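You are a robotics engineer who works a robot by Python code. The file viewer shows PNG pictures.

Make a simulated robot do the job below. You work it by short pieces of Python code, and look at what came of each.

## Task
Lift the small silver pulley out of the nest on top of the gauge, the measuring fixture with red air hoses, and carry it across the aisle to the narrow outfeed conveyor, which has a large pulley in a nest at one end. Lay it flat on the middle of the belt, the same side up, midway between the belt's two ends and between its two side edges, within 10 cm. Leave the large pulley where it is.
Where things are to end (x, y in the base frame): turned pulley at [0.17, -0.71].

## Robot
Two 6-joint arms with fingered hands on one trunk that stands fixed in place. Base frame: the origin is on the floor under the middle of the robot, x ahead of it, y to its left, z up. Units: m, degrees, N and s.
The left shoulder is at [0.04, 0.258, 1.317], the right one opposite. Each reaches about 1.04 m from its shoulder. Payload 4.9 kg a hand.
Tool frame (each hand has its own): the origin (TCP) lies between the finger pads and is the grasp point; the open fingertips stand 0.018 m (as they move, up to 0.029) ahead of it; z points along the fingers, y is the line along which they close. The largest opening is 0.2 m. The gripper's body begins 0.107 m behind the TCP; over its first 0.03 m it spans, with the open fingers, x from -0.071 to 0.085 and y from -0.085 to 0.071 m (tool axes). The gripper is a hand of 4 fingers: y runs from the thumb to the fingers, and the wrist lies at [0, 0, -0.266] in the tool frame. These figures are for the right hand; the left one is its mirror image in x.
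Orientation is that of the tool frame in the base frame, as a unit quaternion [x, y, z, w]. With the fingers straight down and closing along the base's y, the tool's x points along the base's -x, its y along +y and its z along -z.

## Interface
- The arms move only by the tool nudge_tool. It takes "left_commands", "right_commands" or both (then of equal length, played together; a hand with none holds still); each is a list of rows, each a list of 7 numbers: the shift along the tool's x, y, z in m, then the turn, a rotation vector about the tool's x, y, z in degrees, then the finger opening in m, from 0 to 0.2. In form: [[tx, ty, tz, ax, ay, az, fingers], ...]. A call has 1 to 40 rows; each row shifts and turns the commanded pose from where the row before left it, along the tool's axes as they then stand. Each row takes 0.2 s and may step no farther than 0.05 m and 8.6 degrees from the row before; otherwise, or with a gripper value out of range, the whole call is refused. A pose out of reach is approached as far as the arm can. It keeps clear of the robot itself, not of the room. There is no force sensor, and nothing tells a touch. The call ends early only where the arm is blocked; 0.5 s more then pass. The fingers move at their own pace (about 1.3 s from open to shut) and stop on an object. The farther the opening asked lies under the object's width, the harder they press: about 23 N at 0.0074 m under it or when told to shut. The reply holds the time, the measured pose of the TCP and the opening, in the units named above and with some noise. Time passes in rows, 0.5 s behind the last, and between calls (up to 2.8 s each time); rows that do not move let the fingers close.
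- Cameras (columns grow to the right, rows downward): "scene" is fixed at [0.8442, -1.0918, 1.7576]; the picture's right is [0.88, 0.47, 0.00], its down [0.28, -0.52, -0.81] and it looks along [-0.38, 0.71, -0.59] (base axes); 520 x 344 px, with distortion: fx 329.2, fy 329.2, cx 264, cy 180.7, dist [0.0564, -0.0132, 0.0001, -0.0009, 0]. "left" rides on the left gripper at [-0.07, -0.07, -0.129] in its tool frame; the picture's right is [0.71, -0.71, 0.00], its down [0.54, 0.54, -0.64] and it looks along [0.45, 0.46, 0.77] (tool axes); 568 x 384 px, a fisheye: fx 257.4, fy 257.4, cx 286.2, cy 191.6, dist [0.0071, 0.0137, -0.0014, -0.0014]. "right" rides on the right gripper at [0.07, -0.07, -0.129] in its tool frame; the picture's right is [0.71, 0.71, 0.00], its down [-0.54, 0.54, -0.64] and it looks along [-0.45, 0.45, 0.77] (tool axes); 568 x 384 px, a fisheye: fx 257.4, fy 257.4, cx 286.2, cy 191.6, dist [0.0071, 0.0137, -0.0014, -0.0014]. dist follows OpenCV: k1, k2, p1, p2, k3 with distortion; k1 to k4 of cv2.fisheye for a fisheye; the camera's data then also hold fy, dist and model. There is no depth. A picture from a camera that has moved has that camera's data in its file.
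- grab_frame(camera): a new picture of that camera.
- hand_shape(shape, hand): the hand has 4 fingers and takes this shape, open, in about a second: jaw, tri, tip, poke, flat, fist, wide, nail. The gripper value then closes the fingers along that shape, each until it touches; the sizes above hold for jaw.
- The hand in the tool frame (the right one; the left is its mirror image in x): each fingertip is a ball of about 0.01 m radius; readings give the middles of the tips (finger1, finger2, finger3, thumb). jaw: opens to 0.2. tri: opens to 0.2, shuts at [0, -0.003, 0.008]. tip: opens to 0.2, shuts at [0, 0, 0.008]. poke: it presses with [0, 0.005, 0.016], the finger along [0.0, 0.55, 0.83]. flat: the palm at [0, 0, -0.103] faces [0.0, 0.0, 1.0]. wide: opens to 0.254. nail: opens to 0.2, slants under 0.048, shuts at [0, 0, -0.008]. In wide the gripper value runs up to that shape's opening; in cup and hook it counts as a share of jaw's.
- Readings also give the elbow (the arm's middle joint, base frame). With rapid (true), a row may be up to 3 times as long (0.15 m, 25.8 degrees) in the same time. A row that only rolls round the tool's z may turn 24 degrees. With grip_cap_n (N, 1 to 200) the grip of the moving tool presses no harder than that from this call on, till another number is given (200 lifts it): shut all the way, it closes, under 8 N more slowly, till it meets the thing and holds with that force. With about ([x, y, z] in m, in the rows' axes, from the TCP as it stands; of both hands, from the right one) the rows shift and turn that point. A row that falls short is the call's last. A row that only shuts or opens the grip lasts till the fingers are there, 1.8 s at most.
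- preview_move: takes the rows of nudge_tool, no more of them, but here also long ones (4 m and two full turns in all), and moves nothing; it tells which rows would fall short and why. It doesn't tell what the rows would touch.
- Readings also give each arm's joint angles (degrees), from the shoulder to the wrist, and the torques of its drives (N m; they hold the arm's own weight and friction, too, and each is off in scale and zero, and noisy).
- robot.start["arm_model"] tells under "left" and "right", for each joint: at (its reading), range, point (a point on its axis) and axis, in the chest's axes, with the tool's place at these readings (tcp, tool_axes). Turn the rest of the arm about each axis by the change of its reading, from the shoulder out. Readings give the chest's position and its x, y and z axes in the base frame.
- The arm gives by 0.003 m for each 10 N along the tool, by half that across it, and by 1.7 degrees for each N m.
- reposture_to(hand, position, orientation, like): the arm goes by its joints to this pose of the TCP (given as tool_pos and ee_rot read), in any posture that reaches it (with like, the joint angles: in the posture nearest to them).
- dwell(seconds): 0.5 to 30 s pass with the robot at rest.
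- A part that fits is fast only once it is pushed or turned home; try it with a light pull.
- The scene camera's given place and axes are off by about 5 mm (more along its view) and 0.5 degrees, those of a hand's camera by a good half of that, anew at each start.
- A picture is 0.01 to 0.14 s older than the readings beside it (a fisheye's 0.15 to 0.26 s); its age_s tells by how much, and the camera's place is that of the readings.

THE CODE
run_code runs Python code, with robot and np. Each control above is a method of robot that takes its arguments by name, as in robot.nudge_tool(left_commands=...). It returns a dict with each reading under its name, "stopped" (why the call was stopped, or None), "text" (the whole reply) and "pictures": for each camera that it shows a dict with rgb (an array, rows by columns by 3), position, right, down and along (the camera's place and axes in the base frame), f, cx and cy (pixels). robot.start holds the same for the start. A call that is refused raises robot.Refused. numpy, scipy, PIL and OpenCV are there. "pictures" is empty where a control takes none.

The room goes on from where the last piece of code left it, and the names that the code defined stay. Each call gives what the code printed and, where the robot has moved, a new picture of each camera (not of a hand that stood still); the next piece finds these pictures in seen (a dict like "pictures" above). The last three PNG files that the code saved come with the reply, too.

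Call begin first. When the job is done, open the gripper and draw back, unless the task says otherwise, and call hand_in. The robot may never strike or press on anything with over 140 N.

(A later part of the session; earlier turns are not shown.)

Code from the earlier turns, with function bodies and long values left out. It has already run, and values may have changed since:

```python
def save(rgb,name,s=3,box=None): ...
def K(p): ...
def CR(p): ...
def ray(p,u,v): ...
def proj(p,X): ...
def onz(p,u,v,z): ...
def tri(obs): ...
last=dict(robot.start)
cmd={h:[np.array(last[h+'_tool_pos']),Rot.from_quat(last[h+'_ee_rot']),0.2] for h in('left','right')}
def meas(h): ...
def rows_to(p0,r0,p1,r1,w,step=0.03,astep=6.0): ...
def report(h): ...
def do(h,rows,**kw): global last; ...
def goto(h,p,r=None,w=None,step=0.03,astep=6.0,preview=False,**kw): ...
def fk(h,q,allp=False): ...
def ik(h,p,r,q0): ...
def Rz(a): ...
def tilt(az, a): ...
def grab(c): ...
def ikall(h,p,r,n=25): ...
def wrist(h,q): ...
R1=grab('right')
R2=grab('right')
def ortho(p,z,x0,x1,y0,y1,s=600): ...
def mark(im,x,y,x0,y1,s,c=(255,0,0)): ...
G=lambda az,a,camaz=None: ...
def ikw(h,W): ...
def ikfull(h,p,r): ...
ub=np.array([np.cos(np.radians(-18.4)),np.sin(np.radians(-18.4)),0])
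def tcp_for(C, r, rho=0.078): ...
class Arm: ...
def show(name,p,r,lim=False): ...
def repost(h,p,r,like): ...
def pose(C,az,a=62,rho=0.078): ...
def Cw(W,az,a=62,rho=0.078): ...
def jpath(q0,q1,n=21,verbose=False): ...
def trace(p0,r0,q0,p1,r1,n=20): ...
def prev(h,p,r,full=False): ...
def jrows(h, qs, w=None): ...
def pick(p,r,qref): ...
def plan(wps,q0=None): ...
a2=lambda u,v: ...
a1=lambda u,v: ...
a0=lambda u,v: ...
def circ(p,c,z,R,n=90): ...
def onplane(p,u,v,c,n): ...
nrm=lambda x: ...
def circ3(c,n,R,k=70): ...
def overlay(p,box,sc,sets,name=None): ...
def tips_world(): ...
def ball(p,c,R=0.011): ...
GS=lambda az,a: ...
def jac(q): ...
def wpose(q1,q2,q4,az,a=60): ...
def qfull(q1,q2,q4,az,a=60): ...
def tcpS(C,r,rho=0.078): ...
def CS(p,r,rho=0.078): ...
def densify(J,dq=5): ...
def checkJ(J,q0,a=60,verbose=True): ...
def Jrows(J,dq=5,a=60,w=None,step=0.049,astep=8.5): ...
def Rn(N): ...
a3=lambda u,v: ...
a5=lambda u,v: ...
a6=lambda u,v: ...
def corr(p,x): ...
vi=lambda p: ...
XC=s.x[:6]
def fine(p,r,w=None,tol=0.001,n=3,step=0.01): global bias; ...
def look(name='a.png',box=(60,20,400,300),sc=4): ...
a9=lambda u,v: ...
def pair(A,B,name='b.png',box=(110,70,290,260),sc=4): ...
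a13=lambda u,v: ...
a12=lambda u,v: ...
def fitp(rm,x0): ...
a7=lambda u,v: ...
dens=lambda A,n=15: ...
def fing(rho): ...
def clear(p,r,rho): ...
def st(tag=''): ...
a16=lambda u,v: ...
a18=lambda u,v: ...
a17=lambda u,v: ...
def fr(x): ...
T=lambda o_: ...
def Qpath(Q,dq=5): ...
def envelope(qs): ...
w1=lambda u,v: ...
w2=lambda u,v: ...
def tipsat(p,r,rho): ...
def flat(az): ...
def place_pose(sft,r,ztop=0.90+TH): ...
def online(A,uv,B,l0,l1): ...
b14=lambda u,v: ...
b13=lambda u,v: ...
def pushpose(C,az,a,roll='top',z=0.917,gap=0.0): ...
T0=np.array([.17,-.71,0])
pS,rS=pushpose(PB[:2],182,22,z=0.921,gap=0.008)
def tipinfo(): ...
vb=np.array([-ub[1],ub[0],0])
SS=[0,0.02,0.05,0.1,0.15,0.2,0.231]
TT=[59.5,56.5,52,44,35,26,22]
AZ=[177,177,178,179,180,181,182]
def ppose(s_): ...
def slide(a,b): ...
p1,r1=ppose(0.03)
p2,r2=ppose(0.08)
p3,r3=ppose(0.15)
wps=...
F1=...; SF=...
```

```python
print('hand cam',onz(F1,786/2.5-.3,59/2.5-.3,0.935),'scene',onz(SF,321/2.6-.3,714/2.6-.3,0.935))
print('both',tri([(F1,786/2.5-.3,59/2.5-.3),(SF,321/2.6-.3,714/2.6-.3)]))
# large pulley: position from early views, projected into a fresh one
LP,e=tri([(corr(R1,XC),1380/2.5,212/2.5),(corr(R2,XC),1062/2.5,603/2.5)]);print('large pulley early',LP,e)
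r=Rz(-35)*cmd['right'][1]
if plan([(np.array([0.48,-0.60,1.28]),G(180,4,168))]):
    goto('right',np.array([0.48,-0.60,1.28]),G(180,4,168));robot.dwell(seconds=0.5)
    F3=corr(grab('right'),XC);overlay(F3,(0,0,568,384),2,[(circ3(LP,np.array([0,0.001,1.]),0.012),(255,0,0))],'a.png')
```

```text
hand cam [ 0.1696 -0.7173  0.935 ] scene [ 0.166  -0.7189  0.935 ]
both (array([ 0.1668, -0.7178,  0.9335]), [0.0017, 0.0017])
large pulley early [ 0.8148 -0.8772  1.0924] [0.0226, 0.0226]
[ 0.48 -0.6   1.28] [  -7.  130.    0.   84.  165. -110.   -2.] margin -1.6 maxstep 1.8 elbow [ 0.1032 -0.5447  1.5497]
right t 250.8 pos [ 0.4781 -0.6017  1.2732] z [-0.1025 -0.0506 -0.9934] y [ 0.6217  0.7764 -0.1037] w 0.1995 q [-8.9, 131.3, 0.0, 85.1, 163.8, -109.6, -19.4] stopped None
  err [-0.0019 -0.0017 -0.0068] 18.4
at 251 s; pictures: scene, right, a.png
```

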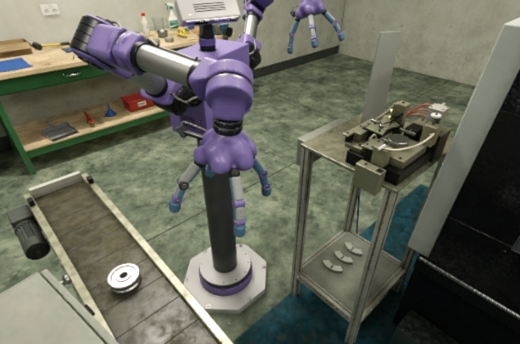

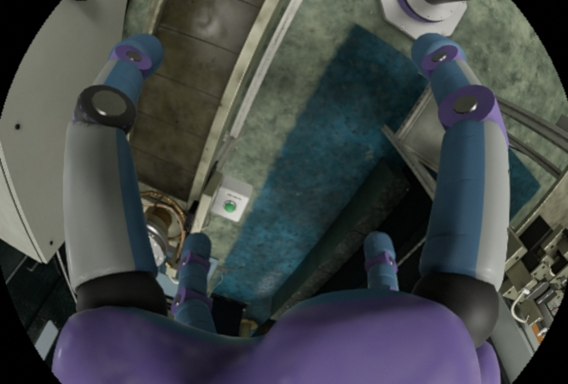

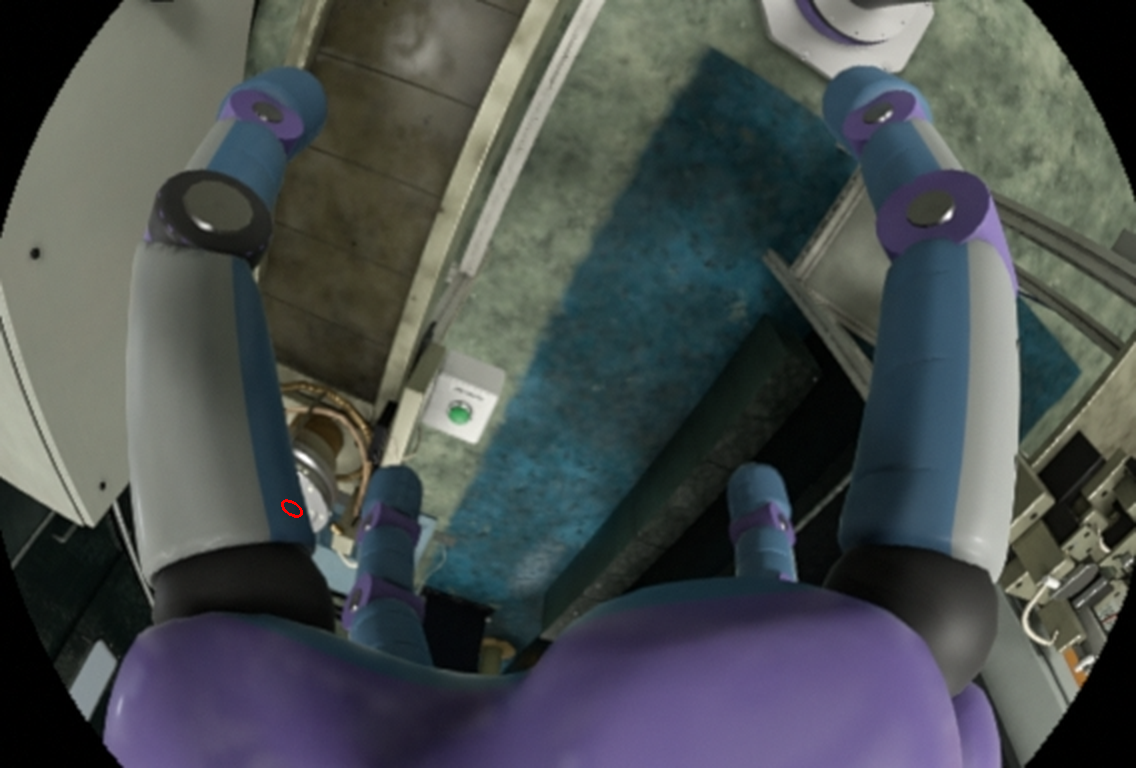

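Request:
hand_in()

```text
Handed in.
```

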